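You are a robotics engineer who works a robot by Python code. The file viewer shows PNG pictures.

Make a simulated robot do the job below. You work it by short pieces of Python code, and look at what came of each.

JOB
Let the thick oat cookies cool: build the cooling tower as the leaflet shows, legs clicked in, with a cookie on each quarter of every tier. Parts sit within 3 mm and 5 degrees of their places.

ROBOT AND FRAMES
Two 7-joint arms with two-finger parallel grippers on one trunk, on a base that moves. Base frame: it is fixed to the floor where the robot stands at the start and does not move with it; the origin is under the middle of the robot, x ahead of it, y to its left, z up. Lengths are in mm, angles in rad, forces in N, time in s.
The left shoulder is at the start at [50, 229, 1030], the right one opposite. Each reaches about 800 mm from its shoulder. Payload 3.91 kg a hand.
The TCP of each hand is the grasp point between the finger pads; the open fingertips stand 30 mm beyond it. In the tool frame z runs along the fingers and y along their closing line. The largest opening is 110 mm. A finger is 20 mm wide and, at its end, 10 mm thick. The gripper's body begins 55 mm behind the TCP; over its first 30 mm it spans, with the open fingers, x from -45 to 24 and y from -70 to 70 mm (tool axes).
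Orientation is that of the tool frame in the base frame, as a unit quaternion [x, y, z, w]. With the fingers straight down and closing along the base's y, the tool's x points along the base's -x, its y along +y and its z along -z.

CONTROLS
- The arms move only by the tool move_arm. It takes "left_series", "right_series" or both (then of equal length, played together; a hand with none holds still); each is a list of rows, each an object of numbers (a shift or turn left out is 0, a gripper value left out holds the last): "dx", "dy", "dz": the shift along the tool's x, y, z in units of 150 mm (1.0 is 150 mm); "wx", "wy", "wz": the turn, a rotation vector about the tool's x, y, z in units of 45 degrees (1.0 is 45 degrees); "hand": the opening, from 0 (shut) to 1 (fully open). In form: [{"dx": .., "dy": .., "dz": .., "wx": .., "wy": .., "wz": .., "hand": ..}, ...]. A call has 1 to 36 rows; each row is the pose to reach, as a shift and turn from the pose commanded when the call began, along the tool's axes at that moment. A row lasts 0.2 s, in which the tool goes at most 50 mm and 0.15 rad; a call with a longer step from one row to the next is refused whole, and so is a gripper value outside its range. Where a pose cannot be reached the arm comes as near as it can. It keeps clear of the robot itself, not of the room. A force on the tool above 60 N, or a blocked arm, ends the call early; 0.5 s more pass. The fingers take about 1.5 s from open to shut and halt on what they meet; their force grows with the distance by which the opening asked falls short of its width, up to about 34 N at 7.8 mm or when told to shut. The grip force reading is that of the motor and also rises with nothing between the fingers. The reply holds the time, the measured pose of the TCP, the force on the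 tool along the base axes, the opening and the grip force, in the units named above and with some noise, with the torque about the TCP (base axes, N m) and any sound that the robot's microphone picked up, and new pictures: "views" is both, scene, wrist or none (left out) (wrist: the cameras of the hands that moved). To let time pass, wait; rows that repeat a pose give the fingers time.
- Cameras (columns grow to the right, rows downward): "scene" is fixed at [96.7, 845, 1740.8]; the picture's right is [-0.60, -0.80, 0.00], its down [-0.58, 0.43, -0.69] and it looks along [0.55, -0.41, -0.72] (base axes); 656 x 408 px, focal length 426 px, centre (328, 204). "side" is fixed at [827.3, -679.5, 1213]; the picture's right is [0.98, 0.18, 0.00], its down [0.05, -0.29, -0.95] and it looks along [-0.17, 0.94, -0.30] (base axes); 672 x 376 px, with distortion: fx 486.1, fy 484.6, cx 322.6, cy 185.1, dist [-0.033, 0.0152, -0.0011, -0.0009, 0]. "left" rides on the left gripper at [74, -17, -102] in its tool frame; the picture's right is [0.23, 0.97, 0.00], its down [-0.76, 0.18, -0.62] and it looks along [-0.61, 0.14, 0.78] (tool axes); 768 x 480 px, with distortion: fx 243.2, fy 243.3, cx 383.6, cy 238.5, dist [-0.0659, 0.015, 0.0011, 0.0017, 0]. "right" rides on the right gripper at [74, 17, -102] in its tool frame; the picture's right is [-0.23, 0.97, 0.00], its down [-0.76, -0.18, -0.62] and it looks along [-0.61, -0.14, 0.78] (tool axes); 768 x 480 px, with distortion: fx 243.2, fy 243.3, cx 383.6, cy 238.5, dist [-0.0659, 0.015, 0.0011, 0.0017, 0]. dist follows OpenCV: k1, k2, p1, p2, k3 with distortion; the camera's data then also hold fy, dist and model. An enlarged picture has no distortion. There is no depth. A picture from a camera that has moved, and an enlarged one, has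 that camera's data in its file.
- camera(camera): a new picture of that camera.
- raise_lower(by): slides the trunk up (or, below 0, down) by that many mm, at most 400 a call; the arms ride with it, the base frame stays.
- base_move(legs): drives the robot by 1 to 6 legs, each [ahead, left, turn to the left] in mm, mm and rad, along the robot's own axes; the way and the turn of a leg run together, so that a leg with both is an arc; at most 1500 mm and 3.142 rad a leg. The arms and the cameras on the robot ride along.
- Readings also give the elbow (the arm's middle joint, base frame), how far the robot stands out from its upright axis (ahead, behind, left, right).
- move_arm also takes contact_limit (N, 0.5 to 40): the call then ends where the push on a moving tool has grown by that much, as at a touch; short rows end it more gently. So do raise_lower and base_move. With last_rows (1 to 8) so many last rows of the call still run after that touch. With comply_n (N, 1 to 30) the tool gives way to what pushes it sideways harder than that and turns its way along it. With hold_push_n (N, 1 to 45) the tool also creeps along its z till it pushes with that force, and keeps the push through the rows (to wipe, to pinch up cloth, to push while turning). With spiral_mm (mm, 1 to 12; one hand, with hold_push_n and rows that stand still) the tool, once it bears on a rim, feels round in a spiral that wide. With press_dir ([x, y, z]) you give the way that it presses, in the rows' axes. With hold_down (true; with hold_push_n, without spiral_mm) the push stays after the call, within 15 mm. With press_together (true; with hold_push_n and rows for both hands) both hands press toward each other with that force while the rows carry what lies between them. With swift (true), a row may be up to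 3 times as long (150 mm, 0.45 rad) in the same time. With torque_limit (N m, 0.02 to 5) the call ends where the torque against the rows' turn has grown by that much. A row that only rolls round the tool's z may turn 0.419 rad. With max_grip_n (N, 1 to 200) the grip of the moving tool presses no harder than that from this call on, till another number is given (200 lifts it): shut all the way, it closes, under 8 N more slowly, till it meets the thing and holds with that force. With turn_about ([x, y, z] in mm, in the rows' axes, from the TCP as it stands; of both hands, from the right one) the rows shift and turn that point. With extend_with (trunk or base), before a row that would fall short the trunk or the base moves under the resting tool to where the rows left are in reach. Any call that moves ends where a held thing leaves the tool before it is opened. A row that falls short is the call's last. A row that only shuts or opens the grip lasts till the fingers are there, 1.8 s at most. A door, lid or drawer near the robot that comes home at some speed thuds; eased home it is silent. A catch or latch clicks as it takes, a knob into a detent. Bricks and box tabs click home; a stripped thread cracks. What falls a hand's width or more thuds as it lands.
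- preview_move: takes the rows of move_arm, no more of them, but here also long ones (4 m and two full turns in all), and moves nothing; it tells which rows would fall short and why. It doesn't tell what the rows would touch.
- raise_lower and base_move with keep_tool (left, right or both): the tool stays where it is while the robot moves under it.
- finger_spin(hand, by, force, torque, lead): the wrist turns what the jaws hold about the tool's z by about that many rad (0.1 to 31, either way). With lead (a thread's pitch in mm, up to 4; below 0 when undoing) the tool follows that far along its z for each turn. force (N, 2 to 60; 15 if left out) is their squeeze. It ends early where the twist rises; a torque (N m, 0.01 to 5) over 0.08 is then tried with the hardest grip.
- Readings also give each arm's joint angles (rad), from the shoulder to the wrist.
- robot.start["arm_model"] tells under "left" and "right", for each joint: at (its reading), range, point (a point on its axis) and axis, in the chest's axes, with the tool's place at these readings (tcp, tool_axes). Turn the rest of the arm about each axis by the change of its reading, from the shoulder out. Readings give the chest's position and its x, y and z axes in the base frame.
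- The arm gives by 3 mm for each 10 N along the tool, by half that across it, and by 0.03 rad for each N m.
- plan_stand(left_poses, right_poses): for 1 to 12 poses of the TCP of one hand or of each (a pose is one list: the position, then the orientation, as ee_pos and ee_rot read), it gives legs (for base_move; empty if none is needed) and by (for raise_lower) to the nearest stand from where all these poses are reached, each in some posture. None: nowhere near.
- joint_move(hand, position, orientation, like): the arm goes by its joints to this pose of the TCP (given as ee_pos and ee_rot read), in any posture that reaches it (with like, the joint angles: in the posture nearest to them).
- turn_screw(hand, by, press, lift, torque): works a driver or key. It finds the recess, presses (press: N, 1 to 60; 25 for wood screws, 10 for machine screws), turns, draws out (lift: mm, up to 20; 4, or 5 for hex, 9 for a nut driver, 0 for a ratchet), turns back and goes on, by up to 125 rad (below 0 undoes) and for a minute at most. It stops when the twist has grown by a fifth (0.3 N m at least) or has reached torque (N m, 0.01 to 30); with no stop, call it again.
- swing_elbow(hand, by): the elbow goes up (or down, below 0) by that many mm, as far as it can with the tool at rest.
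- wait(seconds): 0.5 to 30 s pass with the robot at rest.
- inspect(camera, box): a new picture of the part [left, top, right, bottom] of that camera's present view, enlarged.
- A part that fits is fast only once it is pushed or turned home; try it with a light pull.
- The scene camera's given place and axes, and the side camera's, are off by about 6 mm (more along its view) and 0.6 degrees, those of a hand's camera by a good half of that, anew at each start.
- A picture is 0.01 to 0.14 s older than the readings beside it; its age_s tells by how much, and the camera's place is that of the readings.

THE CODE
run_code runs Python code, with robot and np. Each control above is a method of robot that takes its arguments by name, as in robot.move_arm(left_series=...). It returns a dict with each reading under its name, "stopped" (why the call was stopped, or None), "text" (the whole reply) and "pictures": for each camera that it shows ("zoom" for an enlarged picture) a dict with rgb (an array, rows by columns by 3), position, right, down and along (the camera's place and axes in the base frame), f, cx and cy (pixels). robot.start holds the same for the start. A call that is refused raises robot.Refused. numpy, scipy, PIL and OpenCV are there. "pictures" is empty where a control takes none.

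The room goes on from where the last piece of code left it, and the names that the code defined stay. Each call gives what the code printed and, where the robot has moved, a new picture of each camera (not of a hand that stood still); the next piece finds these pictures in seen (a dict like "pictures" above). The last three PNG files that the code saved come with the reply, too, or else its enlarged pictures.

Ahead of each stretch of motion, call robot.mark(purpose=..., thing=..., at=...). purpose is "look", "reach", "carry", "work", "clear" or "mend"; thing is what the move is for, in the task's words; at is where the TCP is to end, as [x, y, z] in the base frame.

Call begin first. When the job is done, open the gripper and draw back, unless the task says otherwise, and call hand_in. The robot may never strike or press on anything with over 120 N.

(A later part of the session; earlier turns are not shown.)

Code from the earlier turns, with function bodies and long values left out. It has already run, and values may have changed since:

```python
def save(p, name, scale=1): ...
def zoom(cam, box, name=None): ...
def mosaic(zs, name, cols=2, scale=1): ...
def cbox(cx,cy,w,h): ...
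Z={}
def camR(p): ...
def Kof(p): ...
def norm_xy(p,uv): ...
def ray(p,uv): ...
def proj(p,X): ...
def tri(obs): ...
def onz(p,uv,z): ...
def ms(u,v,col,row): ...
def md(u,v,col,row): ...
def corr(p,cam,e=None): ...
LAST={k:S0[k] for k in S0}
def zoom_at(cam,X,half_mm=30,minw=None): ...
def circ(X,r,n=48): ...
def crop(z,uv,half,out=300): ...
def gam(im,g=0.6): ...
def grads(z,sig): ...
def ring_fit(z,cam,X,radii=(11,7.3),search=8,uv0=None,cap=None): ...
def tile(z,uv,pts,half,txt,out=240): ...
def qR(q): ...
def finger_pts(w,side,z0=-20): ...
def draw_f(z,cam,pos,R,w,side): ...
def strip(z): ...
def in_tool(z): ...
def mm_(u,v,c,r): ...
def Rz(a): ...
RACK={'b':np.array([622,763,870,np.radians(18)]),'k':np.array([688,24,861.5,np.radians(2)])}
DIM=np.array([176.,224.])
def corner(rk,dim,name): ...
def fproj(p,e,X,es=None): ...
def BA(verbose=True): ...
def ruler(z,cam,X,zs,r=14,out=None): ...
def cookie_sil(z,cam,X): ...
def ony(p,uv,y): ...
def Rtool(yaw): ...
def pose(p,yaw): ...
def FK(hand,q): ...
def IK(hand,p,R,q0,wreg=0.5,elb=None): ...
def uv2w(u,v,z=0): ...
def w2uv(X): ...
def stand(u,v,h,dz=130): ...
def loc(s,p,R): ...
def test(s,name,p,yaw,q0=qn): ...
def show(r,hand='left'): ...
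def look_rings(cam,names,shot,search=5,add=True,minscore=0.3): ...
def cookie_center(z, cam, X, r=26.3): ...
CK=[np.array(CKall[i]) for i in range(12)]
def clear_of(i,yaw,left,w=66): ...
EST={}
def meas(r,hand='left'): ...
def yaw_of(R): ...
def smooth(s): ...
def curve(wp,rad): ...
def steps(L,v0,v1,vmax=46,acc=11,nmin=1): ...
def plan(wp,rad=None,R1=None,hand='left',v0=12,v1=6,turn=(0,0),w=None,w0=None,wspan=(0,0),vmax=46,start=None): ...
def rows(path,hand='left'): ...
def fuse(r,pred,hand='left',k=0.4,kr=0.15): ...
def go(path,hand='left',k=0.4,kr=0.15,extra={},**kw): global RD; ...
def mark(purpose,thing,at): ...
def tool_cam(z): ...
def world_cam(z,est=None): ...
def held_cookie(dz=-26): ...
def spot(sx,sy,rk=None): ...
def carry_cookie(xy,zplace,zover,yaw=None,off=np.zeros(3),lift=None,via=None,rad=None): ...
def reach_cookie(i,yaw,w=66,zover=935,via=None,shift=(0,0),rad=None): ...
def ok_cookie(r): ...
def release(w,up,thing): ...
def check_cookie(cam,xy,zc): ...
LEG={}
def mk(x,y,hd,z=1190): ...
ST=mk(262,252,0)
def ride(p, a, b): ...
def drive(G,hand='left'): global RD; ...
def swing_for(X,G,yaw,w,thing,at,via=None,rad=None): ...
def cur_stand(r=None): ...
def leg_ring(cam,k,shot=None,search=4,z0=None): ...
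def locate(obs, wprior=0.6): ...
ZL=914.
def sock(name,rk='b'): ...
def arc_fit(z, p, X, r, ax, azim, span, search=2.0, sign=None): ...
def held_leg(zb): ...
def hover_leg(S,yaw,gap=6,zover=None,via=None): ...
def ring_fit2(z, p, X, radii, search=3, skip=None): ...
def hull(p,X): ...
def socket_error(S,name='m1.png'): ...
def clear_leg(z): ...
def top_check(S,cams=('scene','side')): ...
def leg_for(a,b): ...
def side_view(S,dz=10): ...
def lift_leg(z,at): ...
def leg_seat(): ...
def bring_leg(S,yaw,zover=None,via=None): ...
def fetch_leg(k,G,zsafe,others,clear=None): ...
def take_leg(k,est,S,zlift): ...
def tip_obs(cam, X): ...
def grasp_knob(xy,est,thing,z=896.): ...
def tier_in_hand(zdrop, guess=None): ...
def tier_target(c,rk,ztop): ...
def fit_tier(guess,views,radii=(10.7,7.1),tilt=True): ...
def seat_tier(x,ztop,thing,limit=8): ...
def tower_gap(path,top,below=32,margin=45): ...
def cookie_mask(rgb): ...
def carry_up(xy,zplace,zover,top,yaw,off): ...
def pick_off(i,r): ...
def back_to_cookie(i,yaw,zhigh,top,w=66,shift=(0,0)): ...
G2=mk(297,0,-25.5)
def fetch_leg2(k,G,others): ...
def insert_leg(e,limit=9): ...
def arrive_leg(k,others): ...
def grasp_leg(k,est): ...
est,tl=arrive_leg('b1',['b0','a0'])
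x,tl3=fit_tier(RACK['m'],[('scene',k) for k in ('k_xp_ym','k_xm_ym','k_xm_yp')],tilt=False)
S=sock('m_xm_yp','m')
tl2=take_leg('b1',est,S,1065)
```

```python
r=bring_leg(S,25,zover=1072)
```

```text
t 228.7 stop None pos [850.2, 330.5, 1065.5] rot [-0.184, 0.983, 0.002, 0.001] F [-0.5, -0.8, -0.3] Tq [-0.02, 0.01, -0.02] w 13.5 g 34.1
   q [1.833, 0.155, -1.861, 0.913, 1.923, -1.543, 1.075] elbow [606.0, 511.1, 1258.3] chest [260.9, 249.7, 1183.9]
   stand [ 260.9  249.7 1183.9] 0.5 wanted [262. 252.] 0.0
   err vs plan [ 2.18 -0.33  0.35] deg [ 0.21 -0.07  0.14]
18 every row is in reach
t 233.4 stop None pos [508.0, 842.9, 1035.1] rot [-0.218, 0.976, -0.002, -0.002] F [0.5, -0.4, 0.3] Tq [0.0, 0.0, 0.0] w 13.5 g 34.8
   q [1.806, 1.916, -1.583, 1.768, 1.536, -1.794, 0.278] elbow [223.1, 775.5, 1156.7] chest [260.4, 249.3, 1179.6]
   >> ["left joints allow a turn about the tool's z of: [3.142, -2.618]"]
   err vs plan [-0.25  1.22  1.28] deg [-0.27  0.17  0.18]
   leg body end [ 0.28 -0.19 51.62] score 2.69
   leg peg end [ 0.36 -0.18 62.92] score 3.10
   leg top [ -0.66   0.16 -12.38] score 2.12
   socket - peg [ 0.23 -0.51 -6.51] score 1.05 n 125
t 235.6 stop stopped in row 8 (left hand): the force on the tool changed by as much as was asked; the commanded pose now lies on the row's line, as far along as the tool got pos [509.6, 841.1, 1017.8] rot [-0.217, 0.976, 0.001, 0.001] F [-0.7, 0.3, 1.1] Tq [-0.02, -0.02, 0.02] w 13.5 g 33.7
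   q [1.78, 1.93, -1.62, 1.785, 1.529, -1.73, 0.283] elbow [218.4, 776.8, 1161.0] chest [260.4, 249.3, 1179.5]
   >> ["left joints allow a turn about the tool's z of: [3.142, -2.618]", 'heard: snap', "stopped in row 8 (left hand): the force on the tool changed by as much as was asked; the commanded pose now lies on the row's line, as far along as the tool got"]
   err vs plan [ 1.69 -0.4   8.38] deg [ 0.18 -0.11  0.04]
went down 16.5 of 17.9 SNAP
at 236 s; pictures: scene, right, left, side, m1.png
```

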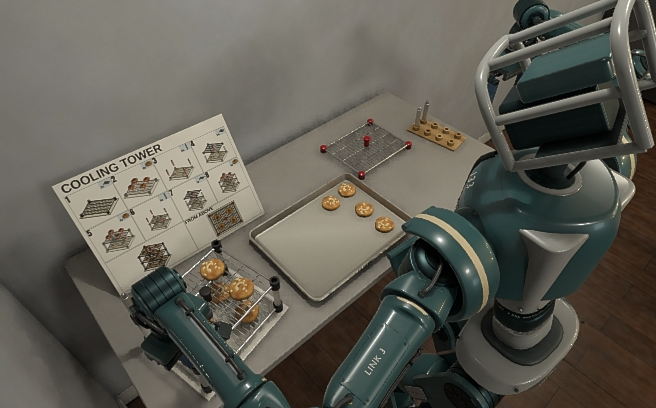

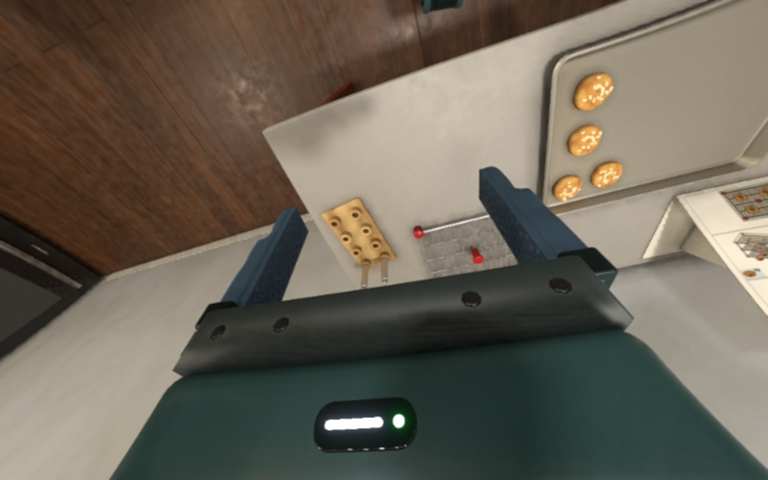

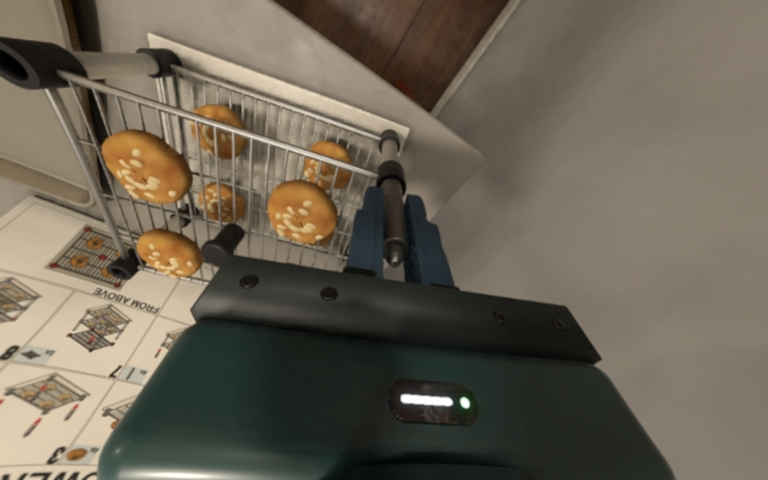

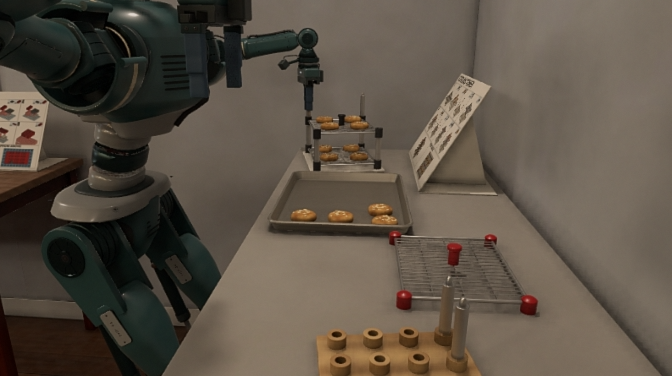

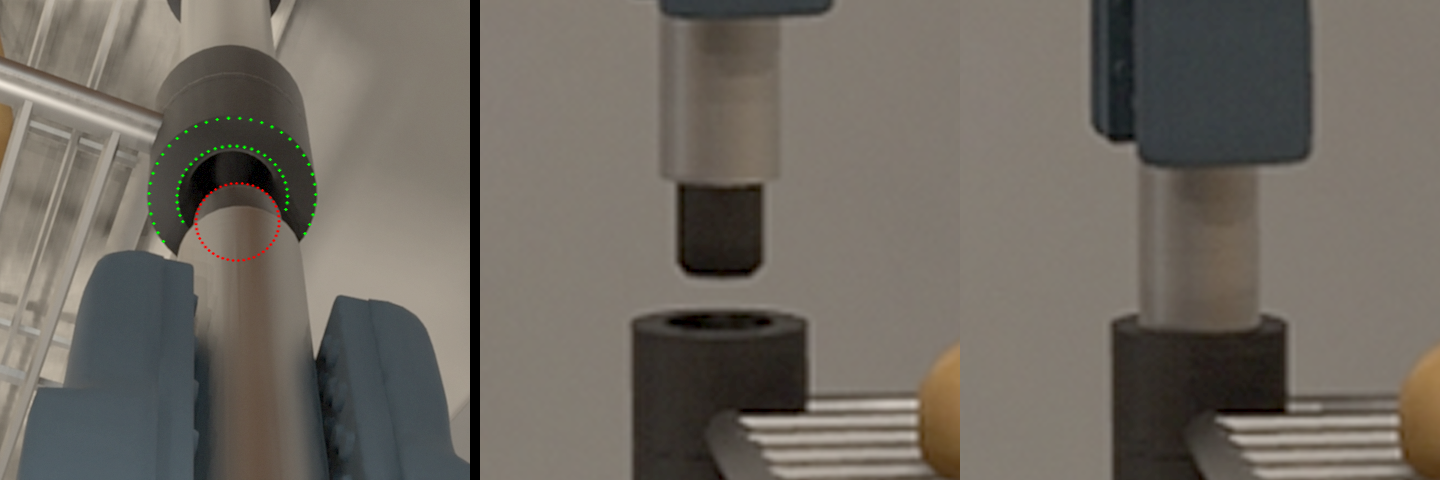

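```python
def clear_leg(z):
    p0,R0=EST['left']; t=np.r_[p0[:2],z]
    path=[(p0,R0,32)]+plan([t],v0=10,v1=16,w=32)
    pv=robot.preview_move(left_series=rows(path))['text']; print(pv); assert 'every row' in pv
    mark('clear','leg',t); return go(path,k=0.3)
def leg_for(a,b):
    th=b['h']-a['h']; d=Rz(-a['h'])@(b['c']-a['c']); v=Rz(-th/2)@d/np.sinc(th/2/np.pi)
    return [float(v[0]),float(v[1]),float(th*1.012)]
r=clear_leg(1083)
est,tl=fetch_leg2('a0',G2,['b0'])
LAST['scene']=robot.camera(camera='scene')['pictures']['scene']
x,tl3=fit_tier(RACK['m'],[('scene',k) for k in ('k_xp_ym','k_xm_ym')],tilt=False); 
S=corner(x[:4],DIM,'m_xp_ym'); print(S-sock('m_xp_ym','m')); S[2]=964.8
tl2=take_leg('a0',est,S,1065); mosaic(tl2+tl,'m1.png',5)
```

```text
every row is in reach
t 237.3 stop None pos [509.3, 839.6, 1082.8] rot [-0.217, 0.976, 0.001, 0.001] F [-0.5, 0.4, 0.3] Tq [0.0, 0.01, 0.01] w 31.7 g 0.0
   q [1.723, 1.885, -1.391, 1.752, 1.583, -1.895, 0.295] elbow [229.6, 776.6, 1177.8] chest [261.7, 248.7, 1183.6]
   >> ["left joints allow a turn about the tool's z of: [3.142, -2.618]"]
   err vs plan [-0.3 -1.5 -0.2] deg [ 0.15 -0.1   0.04]
16 every row is in reach
t 240.9 stop None pos [850.2, 383.7, 980.7] rot [-0.183, 0.983, 0.001, -0.002] F [-0.3, -0.8, -0.1] Tq [0.02, 0.02, -0.01] w 33.7 g 0.2
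   q [1.482, 0.318, -1.445, 1.031, 1.447, -1.616, 1.065] elbow [611.0, 559.1, 1160.5] chest [261.8, 249.2, 1187.0]
   >> ["left joints allow a turn about the tool's z of: [4.014, -1.92]"]
   err vs plan [-2.59 -0.5  -2.3 ] deg [0.07 0.25 0.08]
t 243.9 stop None pos [882.3, -140.5, 981.8] rot [0.047, 0.999, 0.001, 0.0] F [1.5, 0.4, -1.0] Tq [0.01, 0.01, -0.02] w 33.7 g 0.0
   q [1.482, 0.319, -1.445, 1.035, 1.447, -1.614, 1.066] elbow [743.4, 127.6, 1159.3] chest [295.4, 3.7, 1187.1]
   stand [ 295.4    3.7 1187.1] -26.04 wanted [297.   0.] -25.5
   err vs plan [-1.35 -1.02 -0.51] deg [ 0.09 -0.03  0.14]
   a0 [-1.   1.2] scale 1.015 score 0.58
   b0 [-1.45  2.11] scale 1.020 score 0.45
   located [ 882.41 -141.2   982.05] shift from estimate [-0.29 -1.    0.1 ] res [ 0.16 -0.08 -0.45  0.13] yaw -5.48 tilt [-0.    0.08]
   tier [626.53 761.09 964.54] yaw 17.91 tilt [-0.  0.] off base [ 0.62 -0.72] -0.02 deg res 0.0 n 2
[ 0.8   0.08 -0.26]
t 246.5 stop None pos [887.8, -133.2, 911.5] rot [0.048, 0.999, 0.001, 0.0] F [-0.5, -0.1, -0.3] Tq [-0.03, 0.0, 0.02] w 13.9 g 33.7
   q [1.367, 0.309, -1.463, 0.979, 1.382, -1.503, 1.025] elbow [740.6, 123.5, 1128.5] chest [295.5, 3.6, 1187.1]
   >> ["left joints allow a turn about the tool's z of: [4.014, -1.92]"]
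   err vs plan [ 0.15  4.23 -2.5 ] deg [ 0.11 -0.01 -0.02]
t 248.8 stop None pos [887.8, -137.0, 1067.3] rot [0.048, 0.999, 0.001, 0.0] F [-0.3, 0.3, 0.2] Tq [0.0, -0.01, 0.03] w 13.9 g 34.1
   q [1.6, 0.3, -1.361, 0.983, 1.471, -1.772, 1.033] elbow [743.6, 121.1, 1200.8] chest [296.6, 2.5, 1186.9]
   >> ["left joints allow a turn about the tool's z of: [4.014, -1.92]"]
   err vs plan [ 0.  -3.8  2.3] deg [ 0.1  -0.   -0.02]
   side view: zb 50.9, x offset -0.2, score 6.06
   leg body end [-0.01 -0.13 50.86] score 2.21
   leg peg end [-0.09 -0.06 62.16] score 2.56
   leg top [ -1.02   0.33 -13.14] score 1.79
at 249 s; pictures: scene, right, left, side, m1.png
```

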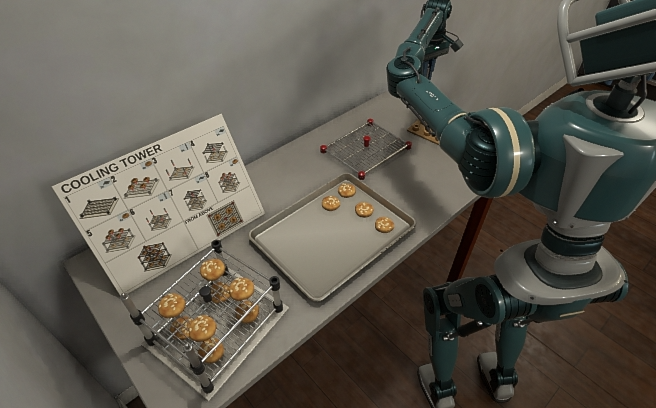

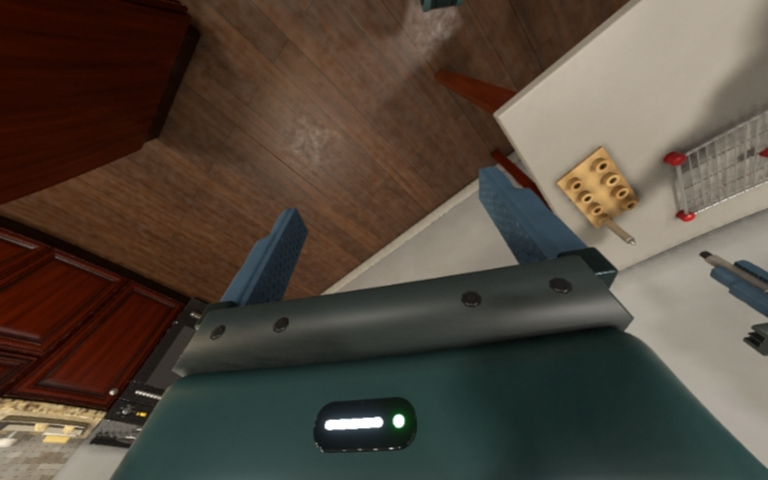

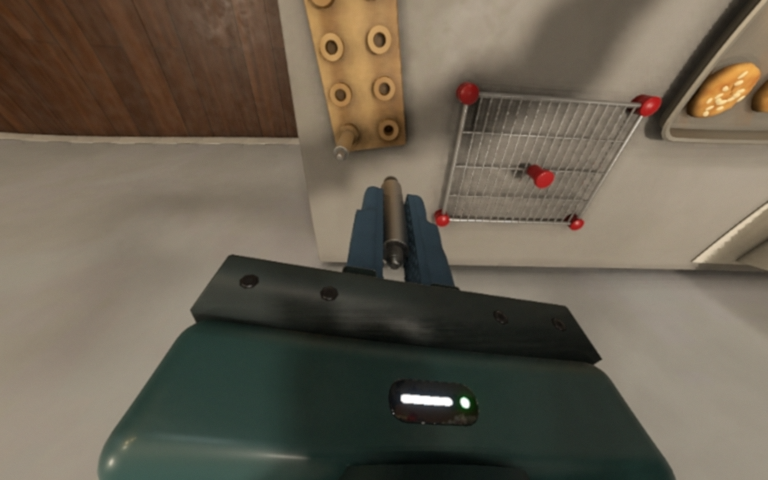

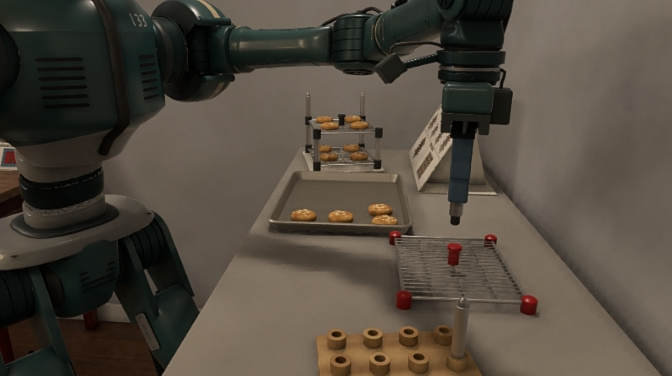

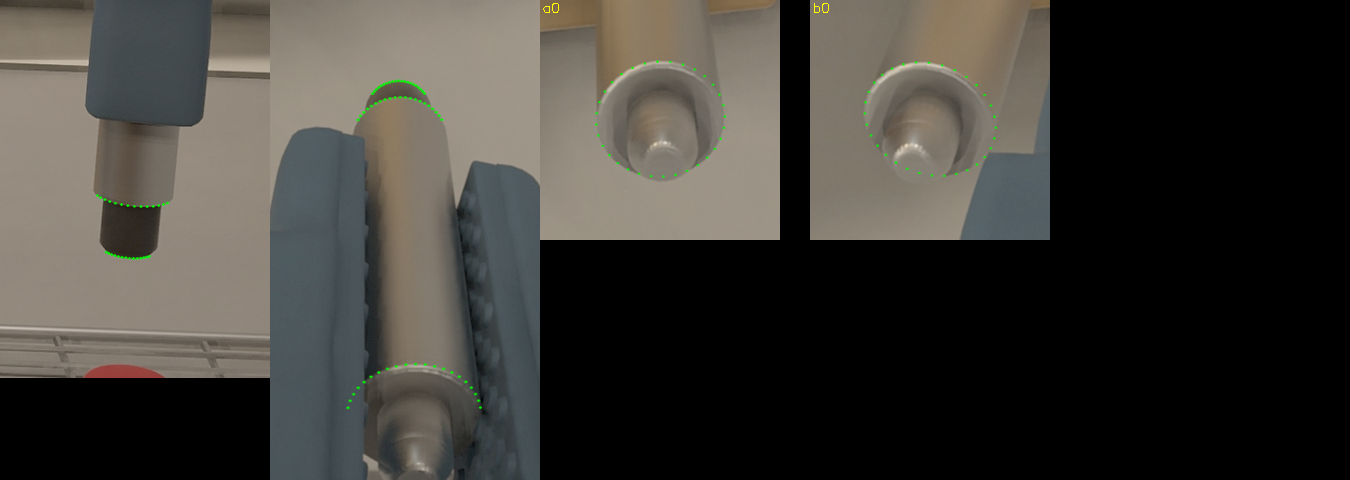

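```python
LAST.update(seen)
ob=[];tl=[]
for cam in ('left','side'):
    X=LEG['b0']+[0,0,.5]; z=zoom_at(cam,X,20); uv,s,sc_,pts=ring_fit(z,cam,X,(7.4,),search=7); p=corr(z,cam); ob.append((p,uv))
    print(cam,(onz(p,uv,X[2])-X)[:2],s,sc_); tl.append(tile(z,uv,pts,14*z['f']/np.dot(X-p['position'],p['along']),cam))
print(tri(ob),LEG['b0'])
z=zoom('side',cbox(400,322,190,106)); mosaic([gam(z['rgb']),gam(Z['d_legs']['rgb'])]+tl,'m2.png',2)
r=bring_leg(S,20,zover=1070)
```

```text
left [-1.23  1.29] 1.0105119743780124 0.5731670365638184
side [-0.91  0.53] 1.003136583194229 0.4047425840111195
(array([ 898.75, -185.19,  926.35]), [0.12606267152012823, 0.1260626715202155]) [ 899.69 -186.43  926.3 ]
t 251.3 stop None pos [851.6, 392.3, 1067.7] rot [-0.185, 0.983, 0.001, -0.001] F [-0.2, 0.4, 0.5] Tq [0.0, 0.0, -0.03] w 13.9 g 34.2
   q [1.6, 0.302, -1.361, 0.984, 1.471, -1.77, 1.035] elbow [606.0, 553.3, 1201.2] chest [260.4, 248.5, 1186.8]
   stand [ 260.4  248.5 1186.8] 0.82 wanted [262. 252.] 0.0
   err vs plan [0.77 1.07 0.4 ] deg [ 0.06  0.12 -0.06]
12 every row is in reach
t 253.9 stop None pos [745.3, 680.6, 1033.8] rot [-0.173, 0.985, 0.002, -0.002] F [0.3, 0.0, -0.4] Tq [0.02, 0.01, 0.03] w 13.5 g 34.0
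   q [1.471, 1.117, -1.318, 1.447, 1.504, -1.73, 0.653] elbow [455.1, 752.6, 1178.2] chest [260.4, 248.3, 1187.3]
   >> ["left joints allow a turn about the tool's z of: [3.665, -2.269]"]
   err vs plan [ 0.59 -1.09  0.74] deg [ 0.19  0.27 -0.08]
   leg body end [ 0.09 -0.09 50.86] score 2.87
   leg peg end [ 0.13 -0.1  62.16] score 3.35
   leg top [ -0.99   0.38 -13.14] score 1.89
   socket - peg [ 0.65  1.05 -6.29] score 1.04 n 124
t 256.2 stop stopped in row 8 (left hand): the force on the tool changed by as much as was asked; the commanded pose now lies on the row's line, as far along as the tool got pos [744.3, 680.8, 1015.7] rot [-0.173, 0.985, 0.001, -0.001] F [0.7, 0.5, 1.1] Tq [0.0, -0.01, 0.0] w 13.5 g 34.2
   q [1.433, 1.122, -1.319, 1.449, 1.494, -1.689, 0.651] elbow [454.3, 751.6, 1173.5] chest [260.3, 248.3, 1187.2]
   >> ["left joints allow a turn about the tool's z of: [3.665, -2.269]", 'heard: snap', "stopped in row 8 (left hand): the force on the tool changed by as much as was asked; the commanded pose now lies on the row's line, as far along as the tool got"]
   err vs plan [-0.76 -1.23  7.04] deg [ 0.07  0.09 -0.07]
went down 17.7 of 17.7 SNAP
at 256 s; pictures: scene, right, left, side, m2.png, m1.png
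```

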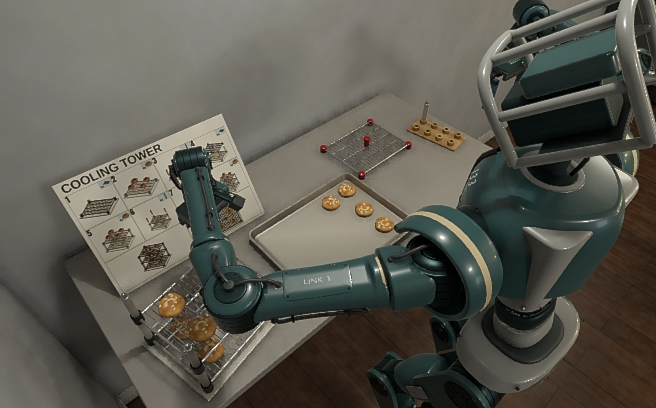

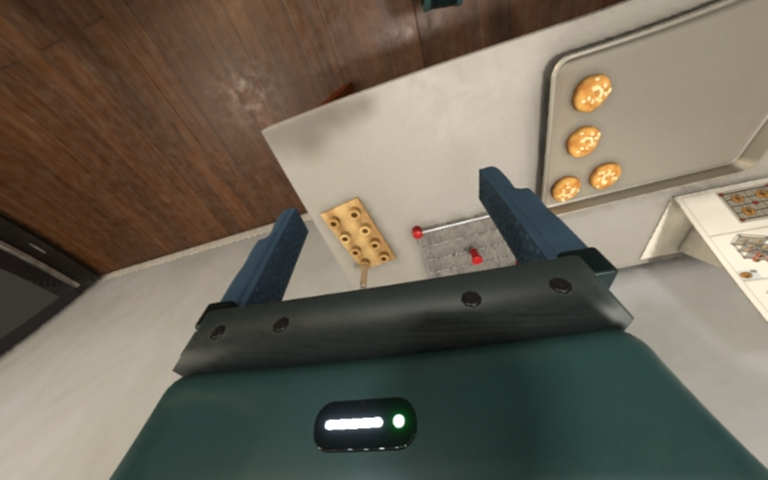

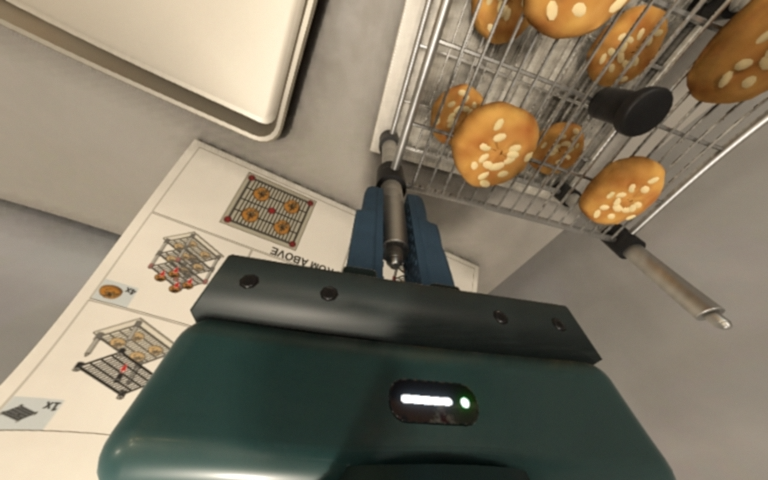

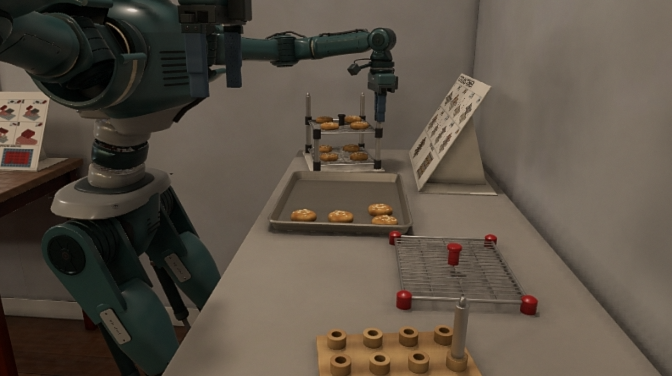

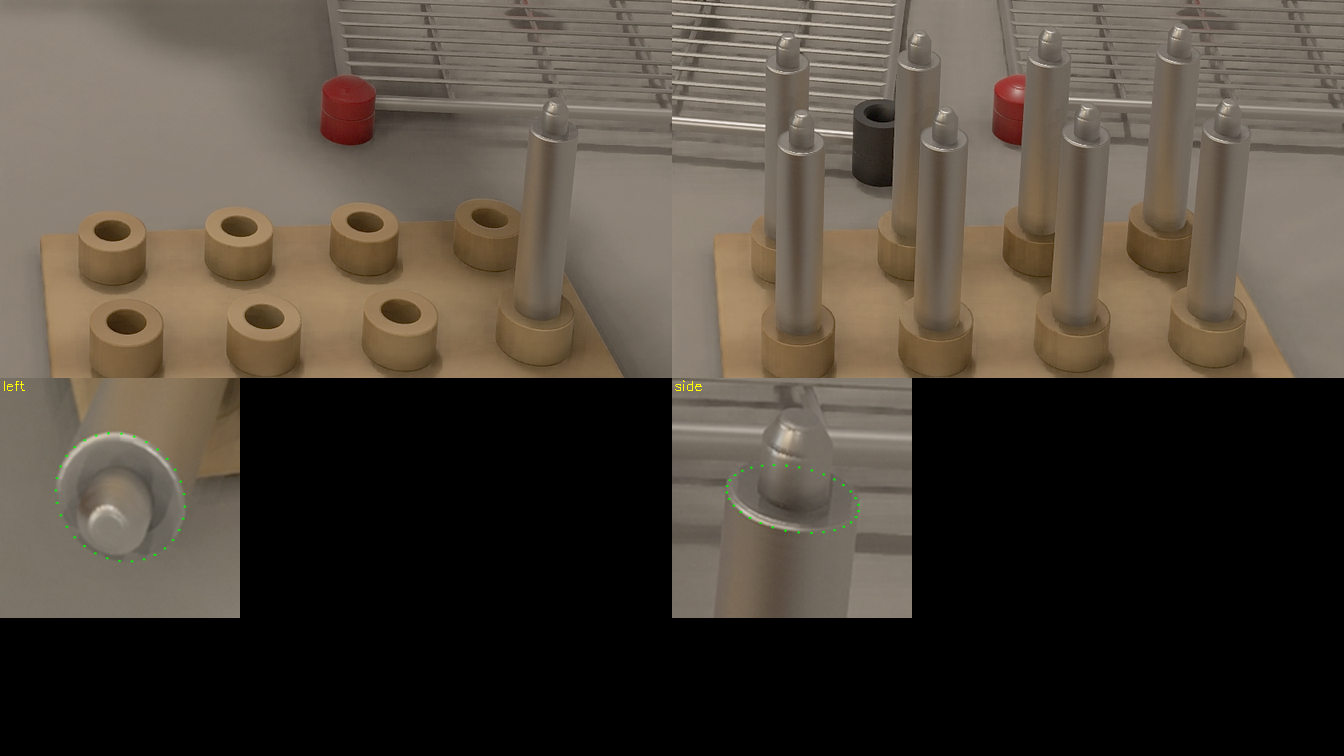

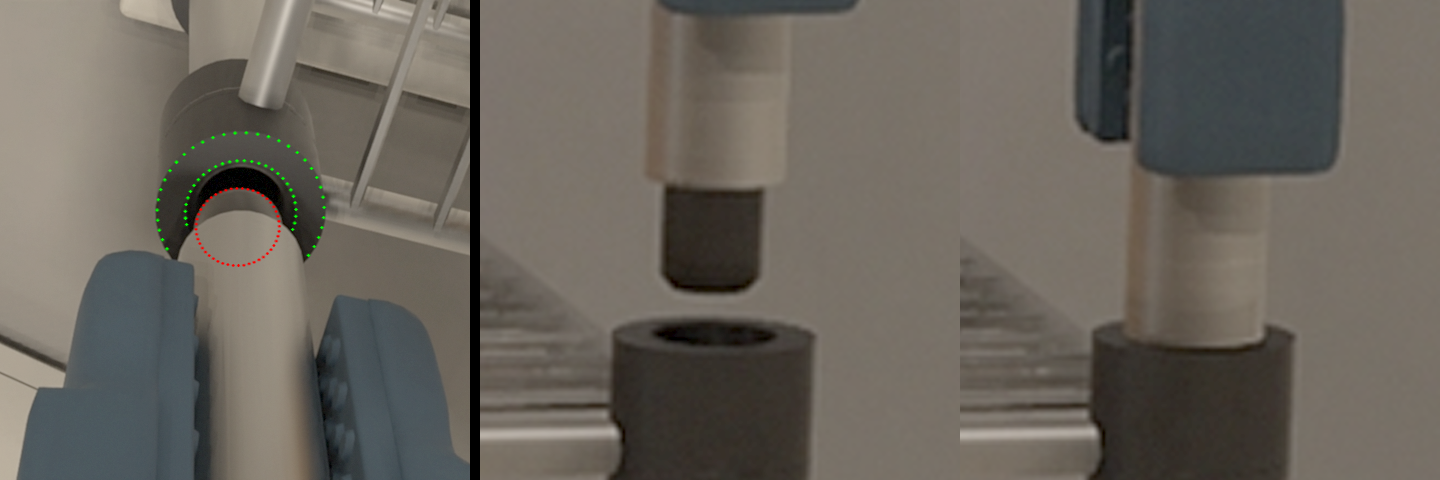

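```python
LEG['b0']=np.array([899.0,-185.5,926.3])
G3=mk(300,-12,-26)
r=clear_leg(1083)
est,tl=fetch_leg2('b0',G3,[])
LAST['scene']=robot.camera(camera='scene')['pictures']['scene']
X=sock('m_xm_ym','m'); z=zoom_at('scene',X); uv,s,sc_,pts=ring_fit(z,'scene',X,(10.7,7.1),search=4); S=onz(corr(z,'scene'),uv,964.8); print(S-X,s,sc_)
tl2=take_leg('b0',est,S,1065); mosaic(tl2+tl,'m1.png',5)
```

```text
every row is in reach
t 257.8 stop None pos [744.9, 680.0, 1083.3] rot [-0.173, 0.985, 0.001, -0.001] F [-0.4, -0.6, -0.3] Tq [-0.01, -0.02, -0.03] w 31.6 g 0.1
   q [1.543, 1.093, -1.257, 1.415, 1.511, -1.854, 0.648] elbow [461.7, 747.2, 1190.4] chest [260.3, 248.2, 1187.3]
   >> ["left joints allow a turn about the tool's z of: [3.665, -2.269]"]
   err vs plan [ 0.6 -0.8  0.3] deg [ 0.06  0.08 -0.06]
11 every row is in reach
t 260.5 stop None pos [874.3, 365.2, 982.3] rot [-0.188, 0.982, 0.001, 0.001] F [1.6, -0.4, -0.4] Tq [-0.03, 0.01, 0.05] w 33.7 g 0.0
   q [1.473, 0.173, -1.393, 0.792, 1.389, -1.618, 0.969] elbow [613.9, 518.3, 1157.3] chest [260.5, 249.3, 1185.7]
   >> ["left joints allow a turn about the tool's z of: [3.84, -2.094]"]
   err vs plan [ 1.06  2.07 -0.7 ] deg [ 0.13 -0.09 -0.1 ]
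t 263.5 stop None pos [898.9, -185.3, 981.2] rot [0.045, 0.999, 0.0, 0.0] F [0.0, -0.5, 0.7] Tq [-0.02, 0.0, 0.02] w 33.7 g 0.0
   q [1.473, 0.176, -1.391, 0.798, 1.389, -1.618, 0.97] elbow [735.6, 67.1, 1160.1] chest [299.7, -13.2, 1185.1]
   stand [ 299.7  -13.2 1185.1] -26.03 wanted [300. -12.] -26.0
   err vs plan [ 0.39  2.16 -1.59] deg [-0.01  0.02 -0.12]
   b0 [-0.69  0.91] scale 1.018 score 0.66
   located [ 898.52 -186.65  981.23] shift from estimate [-0.26 -0.7  -0.45] res [-0.18 -0.02] yaw -5.18 tilt [ 0.04 -0.03]
[ 0.84 -0.42  0.  ] 1.0058021466792837 0.9516170502975047
t 265.6 stop None pos [898.8, -184.9, 913.7] rot [0.046, 0.999, 0.001, 0.0] F [-0.2, -0.4, 2.0] Tq [0.01, -0.05, -0.02] w 13.8 g 33.9
   q [1.365, 0.15, -1.403, 0.737, 1.333, -1.51, 0.939] elbow [729.2, 60.7, 1125.1] chest [299.7, -13.2, 1185.2]
   >> ["left joints allow a turn about the tool's z of: [3.84, -2.094]"]
   err vs plan [-0.2  0.6 -0.3] deg [ 0.11 -0.01 -0.09]
t 267.8 stop None pos [899.2, -184.3, 1065.0] rot [0.045, 0.999, 0.001, -0.001] F [-0.2, 0.0, -1.0] Tq [-0.01, 0.01, 0.0] w 13.8 g 34.0
   q [1.592, 0.161, -1.318, 0.771, 1.401, -1.765, 0.96] elbow [734.7, 65.0, 1202.3] chest [298.4, -13.5, 1187.8]
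   >> ["left joints allow a turn about the tool's z of: [3.84, -2.094]"]
   err vs plan [0.28 0.96 0.  ] deg [0.1  0.11 0.04]
   side view: zb 53.6, x offset -0.9, score 5.52
   leg body end [-0.36 -0.04 53.58] score 2.23
   leg peg end [-0.45  0.03 64.88] score 2.57
   leg top [ -1.49   0.45 -10.42] score 1.89
at 268 s; pictures: scene, right, left, side, m1.png
```

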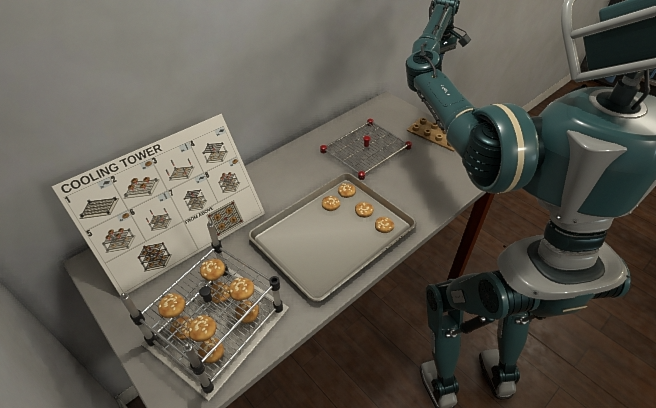

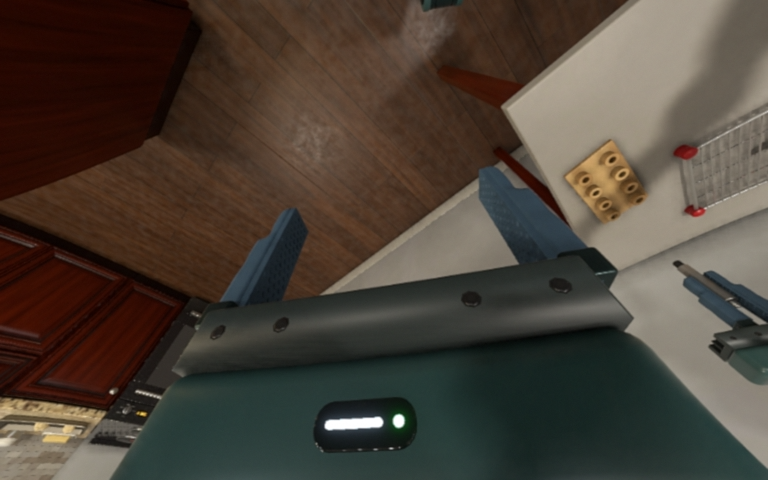

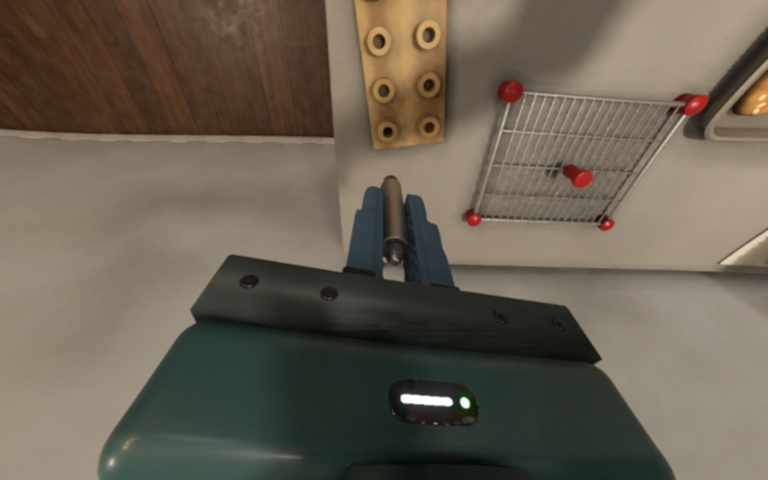

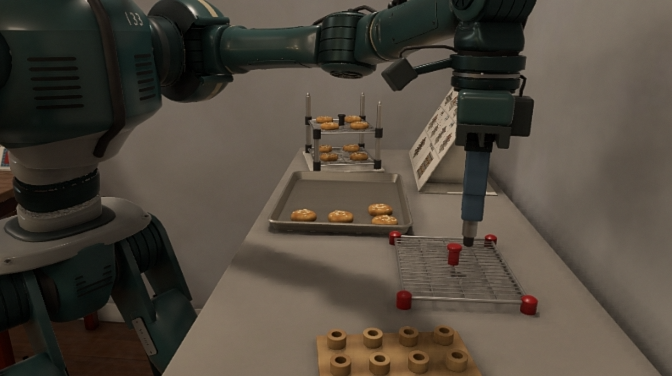

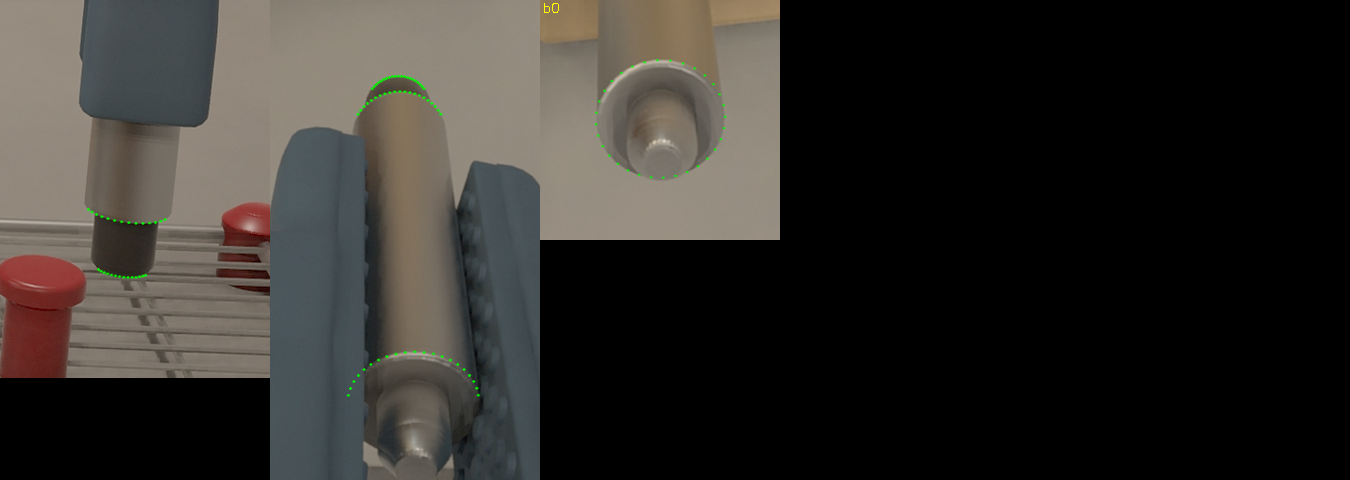

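```python
GR=mk(322,102,-9,1187); GRh=mk(322,102,-9,1252)
qc=np.array([1.5,1.0,-1.4,1.5,1.5,-1.6,0.8])
RK=np.array([911.8,70.3])
test(GR,'socket',np.r_[S[:2],1070],np.radians(35),qc)
test(GRh,'red',np.r_[RK,896],np.radians(43),qc)
test(GRh,'over',np.r_[RACK['b'][:2],1130],np.radians(55),qc)
for i in (3,1,0,2): test(GRh,f'cookie{i}',np.r_[CK[i][:2],876],np.radians(45),qc)
for s in [(1,1),(-1,1),(-1,-1)]: test(GRh,f'spot{s}',np.r_[spot(*s),1130],np.radians(45),qc)
ST_old=ST; ST=GR
r=bring_leg(S,35,zover=1070)
```

```text
socket     d= 351 dir=  70 err=0.0 q=[ 1.62  2.19 -1.34  2.02  1.66 -1.82  0.61] margin=0.19 elbow=[ 287.  607. 1184.]
red        d= 563 dir= -17 err=0.0 q=[ 1.25  0.05 -1.51  0.7   1.33 -1.35  1.57] margin=0.45 elbow=[ 698.  270. 1155.]
over       d= 493 dir=  73 err=0.0 q=[ 1.55  1.93 -1.34  1.37  1.54 -1.78  0.56] margin=0.23 elbow=[ 364.  628. 1258.]
cookie3    d= 369 dir=   9 err=0.0 q=[ 1.07  1.02 -1.53  1.79  1.22 -1.25  1.76] margin=0.72 elbow=[ 602.  547. 1166.]
cookie1    d= 297 dir=  -2 err=0.0 q=[ 0.97  0.97 -1.52  2.05  1.05 -1.34  2.08] margin=0.46 elbow=[ 603.  536. 1143.]
cookie0    d= 389 dir=  -1 err=0.0 q=[ 1.07  0.82 -1.5   1.71  1.19 -1.33  1.87] margin=0.68 elbow=[ 638.  499. 1145.]
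cookie2    d= 223 dir=  -8 err=0.0 q=[ 0.84  1.   -1.54  2.28  0.89 -1.4   2.28] margin=0.23 elbow=[ 582.  546. 1130.]
spot(1, 1) d= 564 dir=  73 err=0.0 q=[ 1.55  1.71 -1.27  0.89  1.4  -1.79  0.11] margin=0.22 elbow=[ 434.  630. 1259.]
spot(-1, 1) d= 507 dir=  81 err=0.0 q=[ 1.54  2.03 -1.34  1.29  1.52 -1.78  0.2 ] margin=0.23 elbow=[ 333.  622. 1260.]
spot(-1, -1) d= 422 dir=  72 err=0.0 q=[ 1.58  2.08 -1.36  1.72  1.6  -1.79  0.59] margin=0.22 elbow=[ 318.  618. 1255.]
t 269.4 stop None pos [946.2, 118.1, 1063.7] rot [-0.105, 0.994, -0.003, 0.0] F [0.2, 0.9, -1.0] Tq [-0.03, -0.03, -0.02] w 13.8 g 34.3
   q [1.592, 0.162, -1.318, 0.773, 1.401, -1.761, 0.96] elbow [719.7, 305.6, 1200.0] chest [322.1, 104.2, 1188.4]
   stand [ 322.1  104.2 1188.4] -8.82 wanted [322. 102.] -9.0
   err vs plan [-0.35 -0.08 -1.3 ] deg [-0.37 -0.06  0.03]
19 every row is in reach
t 273.6 stop None pos [577.6, 627.4, 1035.8] rot [-0.302, 0.953, -0.001, 0.0] F [0.1, 0.3, 0.4] Tq [-0.03, 0.04, 0.06] w 13.8 g 34.3
   q [1.44, 2.22, -1.384, 2.044, 1.679, -1.607, 0.599] elbow [279.4, 602.1, 1215.3] chest [322.0, 103.8, 1185.6]
   >> ["left joints allow a turn about the tool's z of: [3.491, -2.443]"]
   err vs plan [0.87 0.07 0.02] deg [-0.11 -0.03  0.17]
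   leg body end [-0.3  -0.03 53.58] score 2.90
   leg peg end [-0.29 -0.04 64.88] score 3.08
   leg top [ -1.52   0.46 -10.42] score 1.86
   socket - peg [ 0.13  1.01 -6.01] score 0.98 n 125
t 275.8 stop stopped in row 8 (left hand): the force on the tool changed by as much as was asked; the commanded pose now lies on the row's line, as far along as the tool got pos [575.6, 628.6, 1017.2] rot [-0.3, 0.954, 0.0, 0.0] F [0.5, -0.7, -0.2] Tq [0.02, -0.03, -0.04] w 13.8 g 34.3
   q [1.478, 2.224, -1.475, 2.049, 1.632, -1.566, 0.593] elbow [276.3, 603.1, 1208.1] chest [322.2, 103.0, 1191.0]
   >> ["left joints allow a turn about the tool's z of: [3.491, -2.443]", 'heard: snap', "stopped in row 8 (left hand): the force on the tool changed by as much as was asked; the commanded pose now lies on the row's line, as far along as the tool got"]
   err vs plan [-1.19  0.62  5.82] deg [ 0.02  0.01 -0.11]
went down 18.6 of 17.4 SNAP
at 276 s; pictures: scene, right, left, side, m1.png
```

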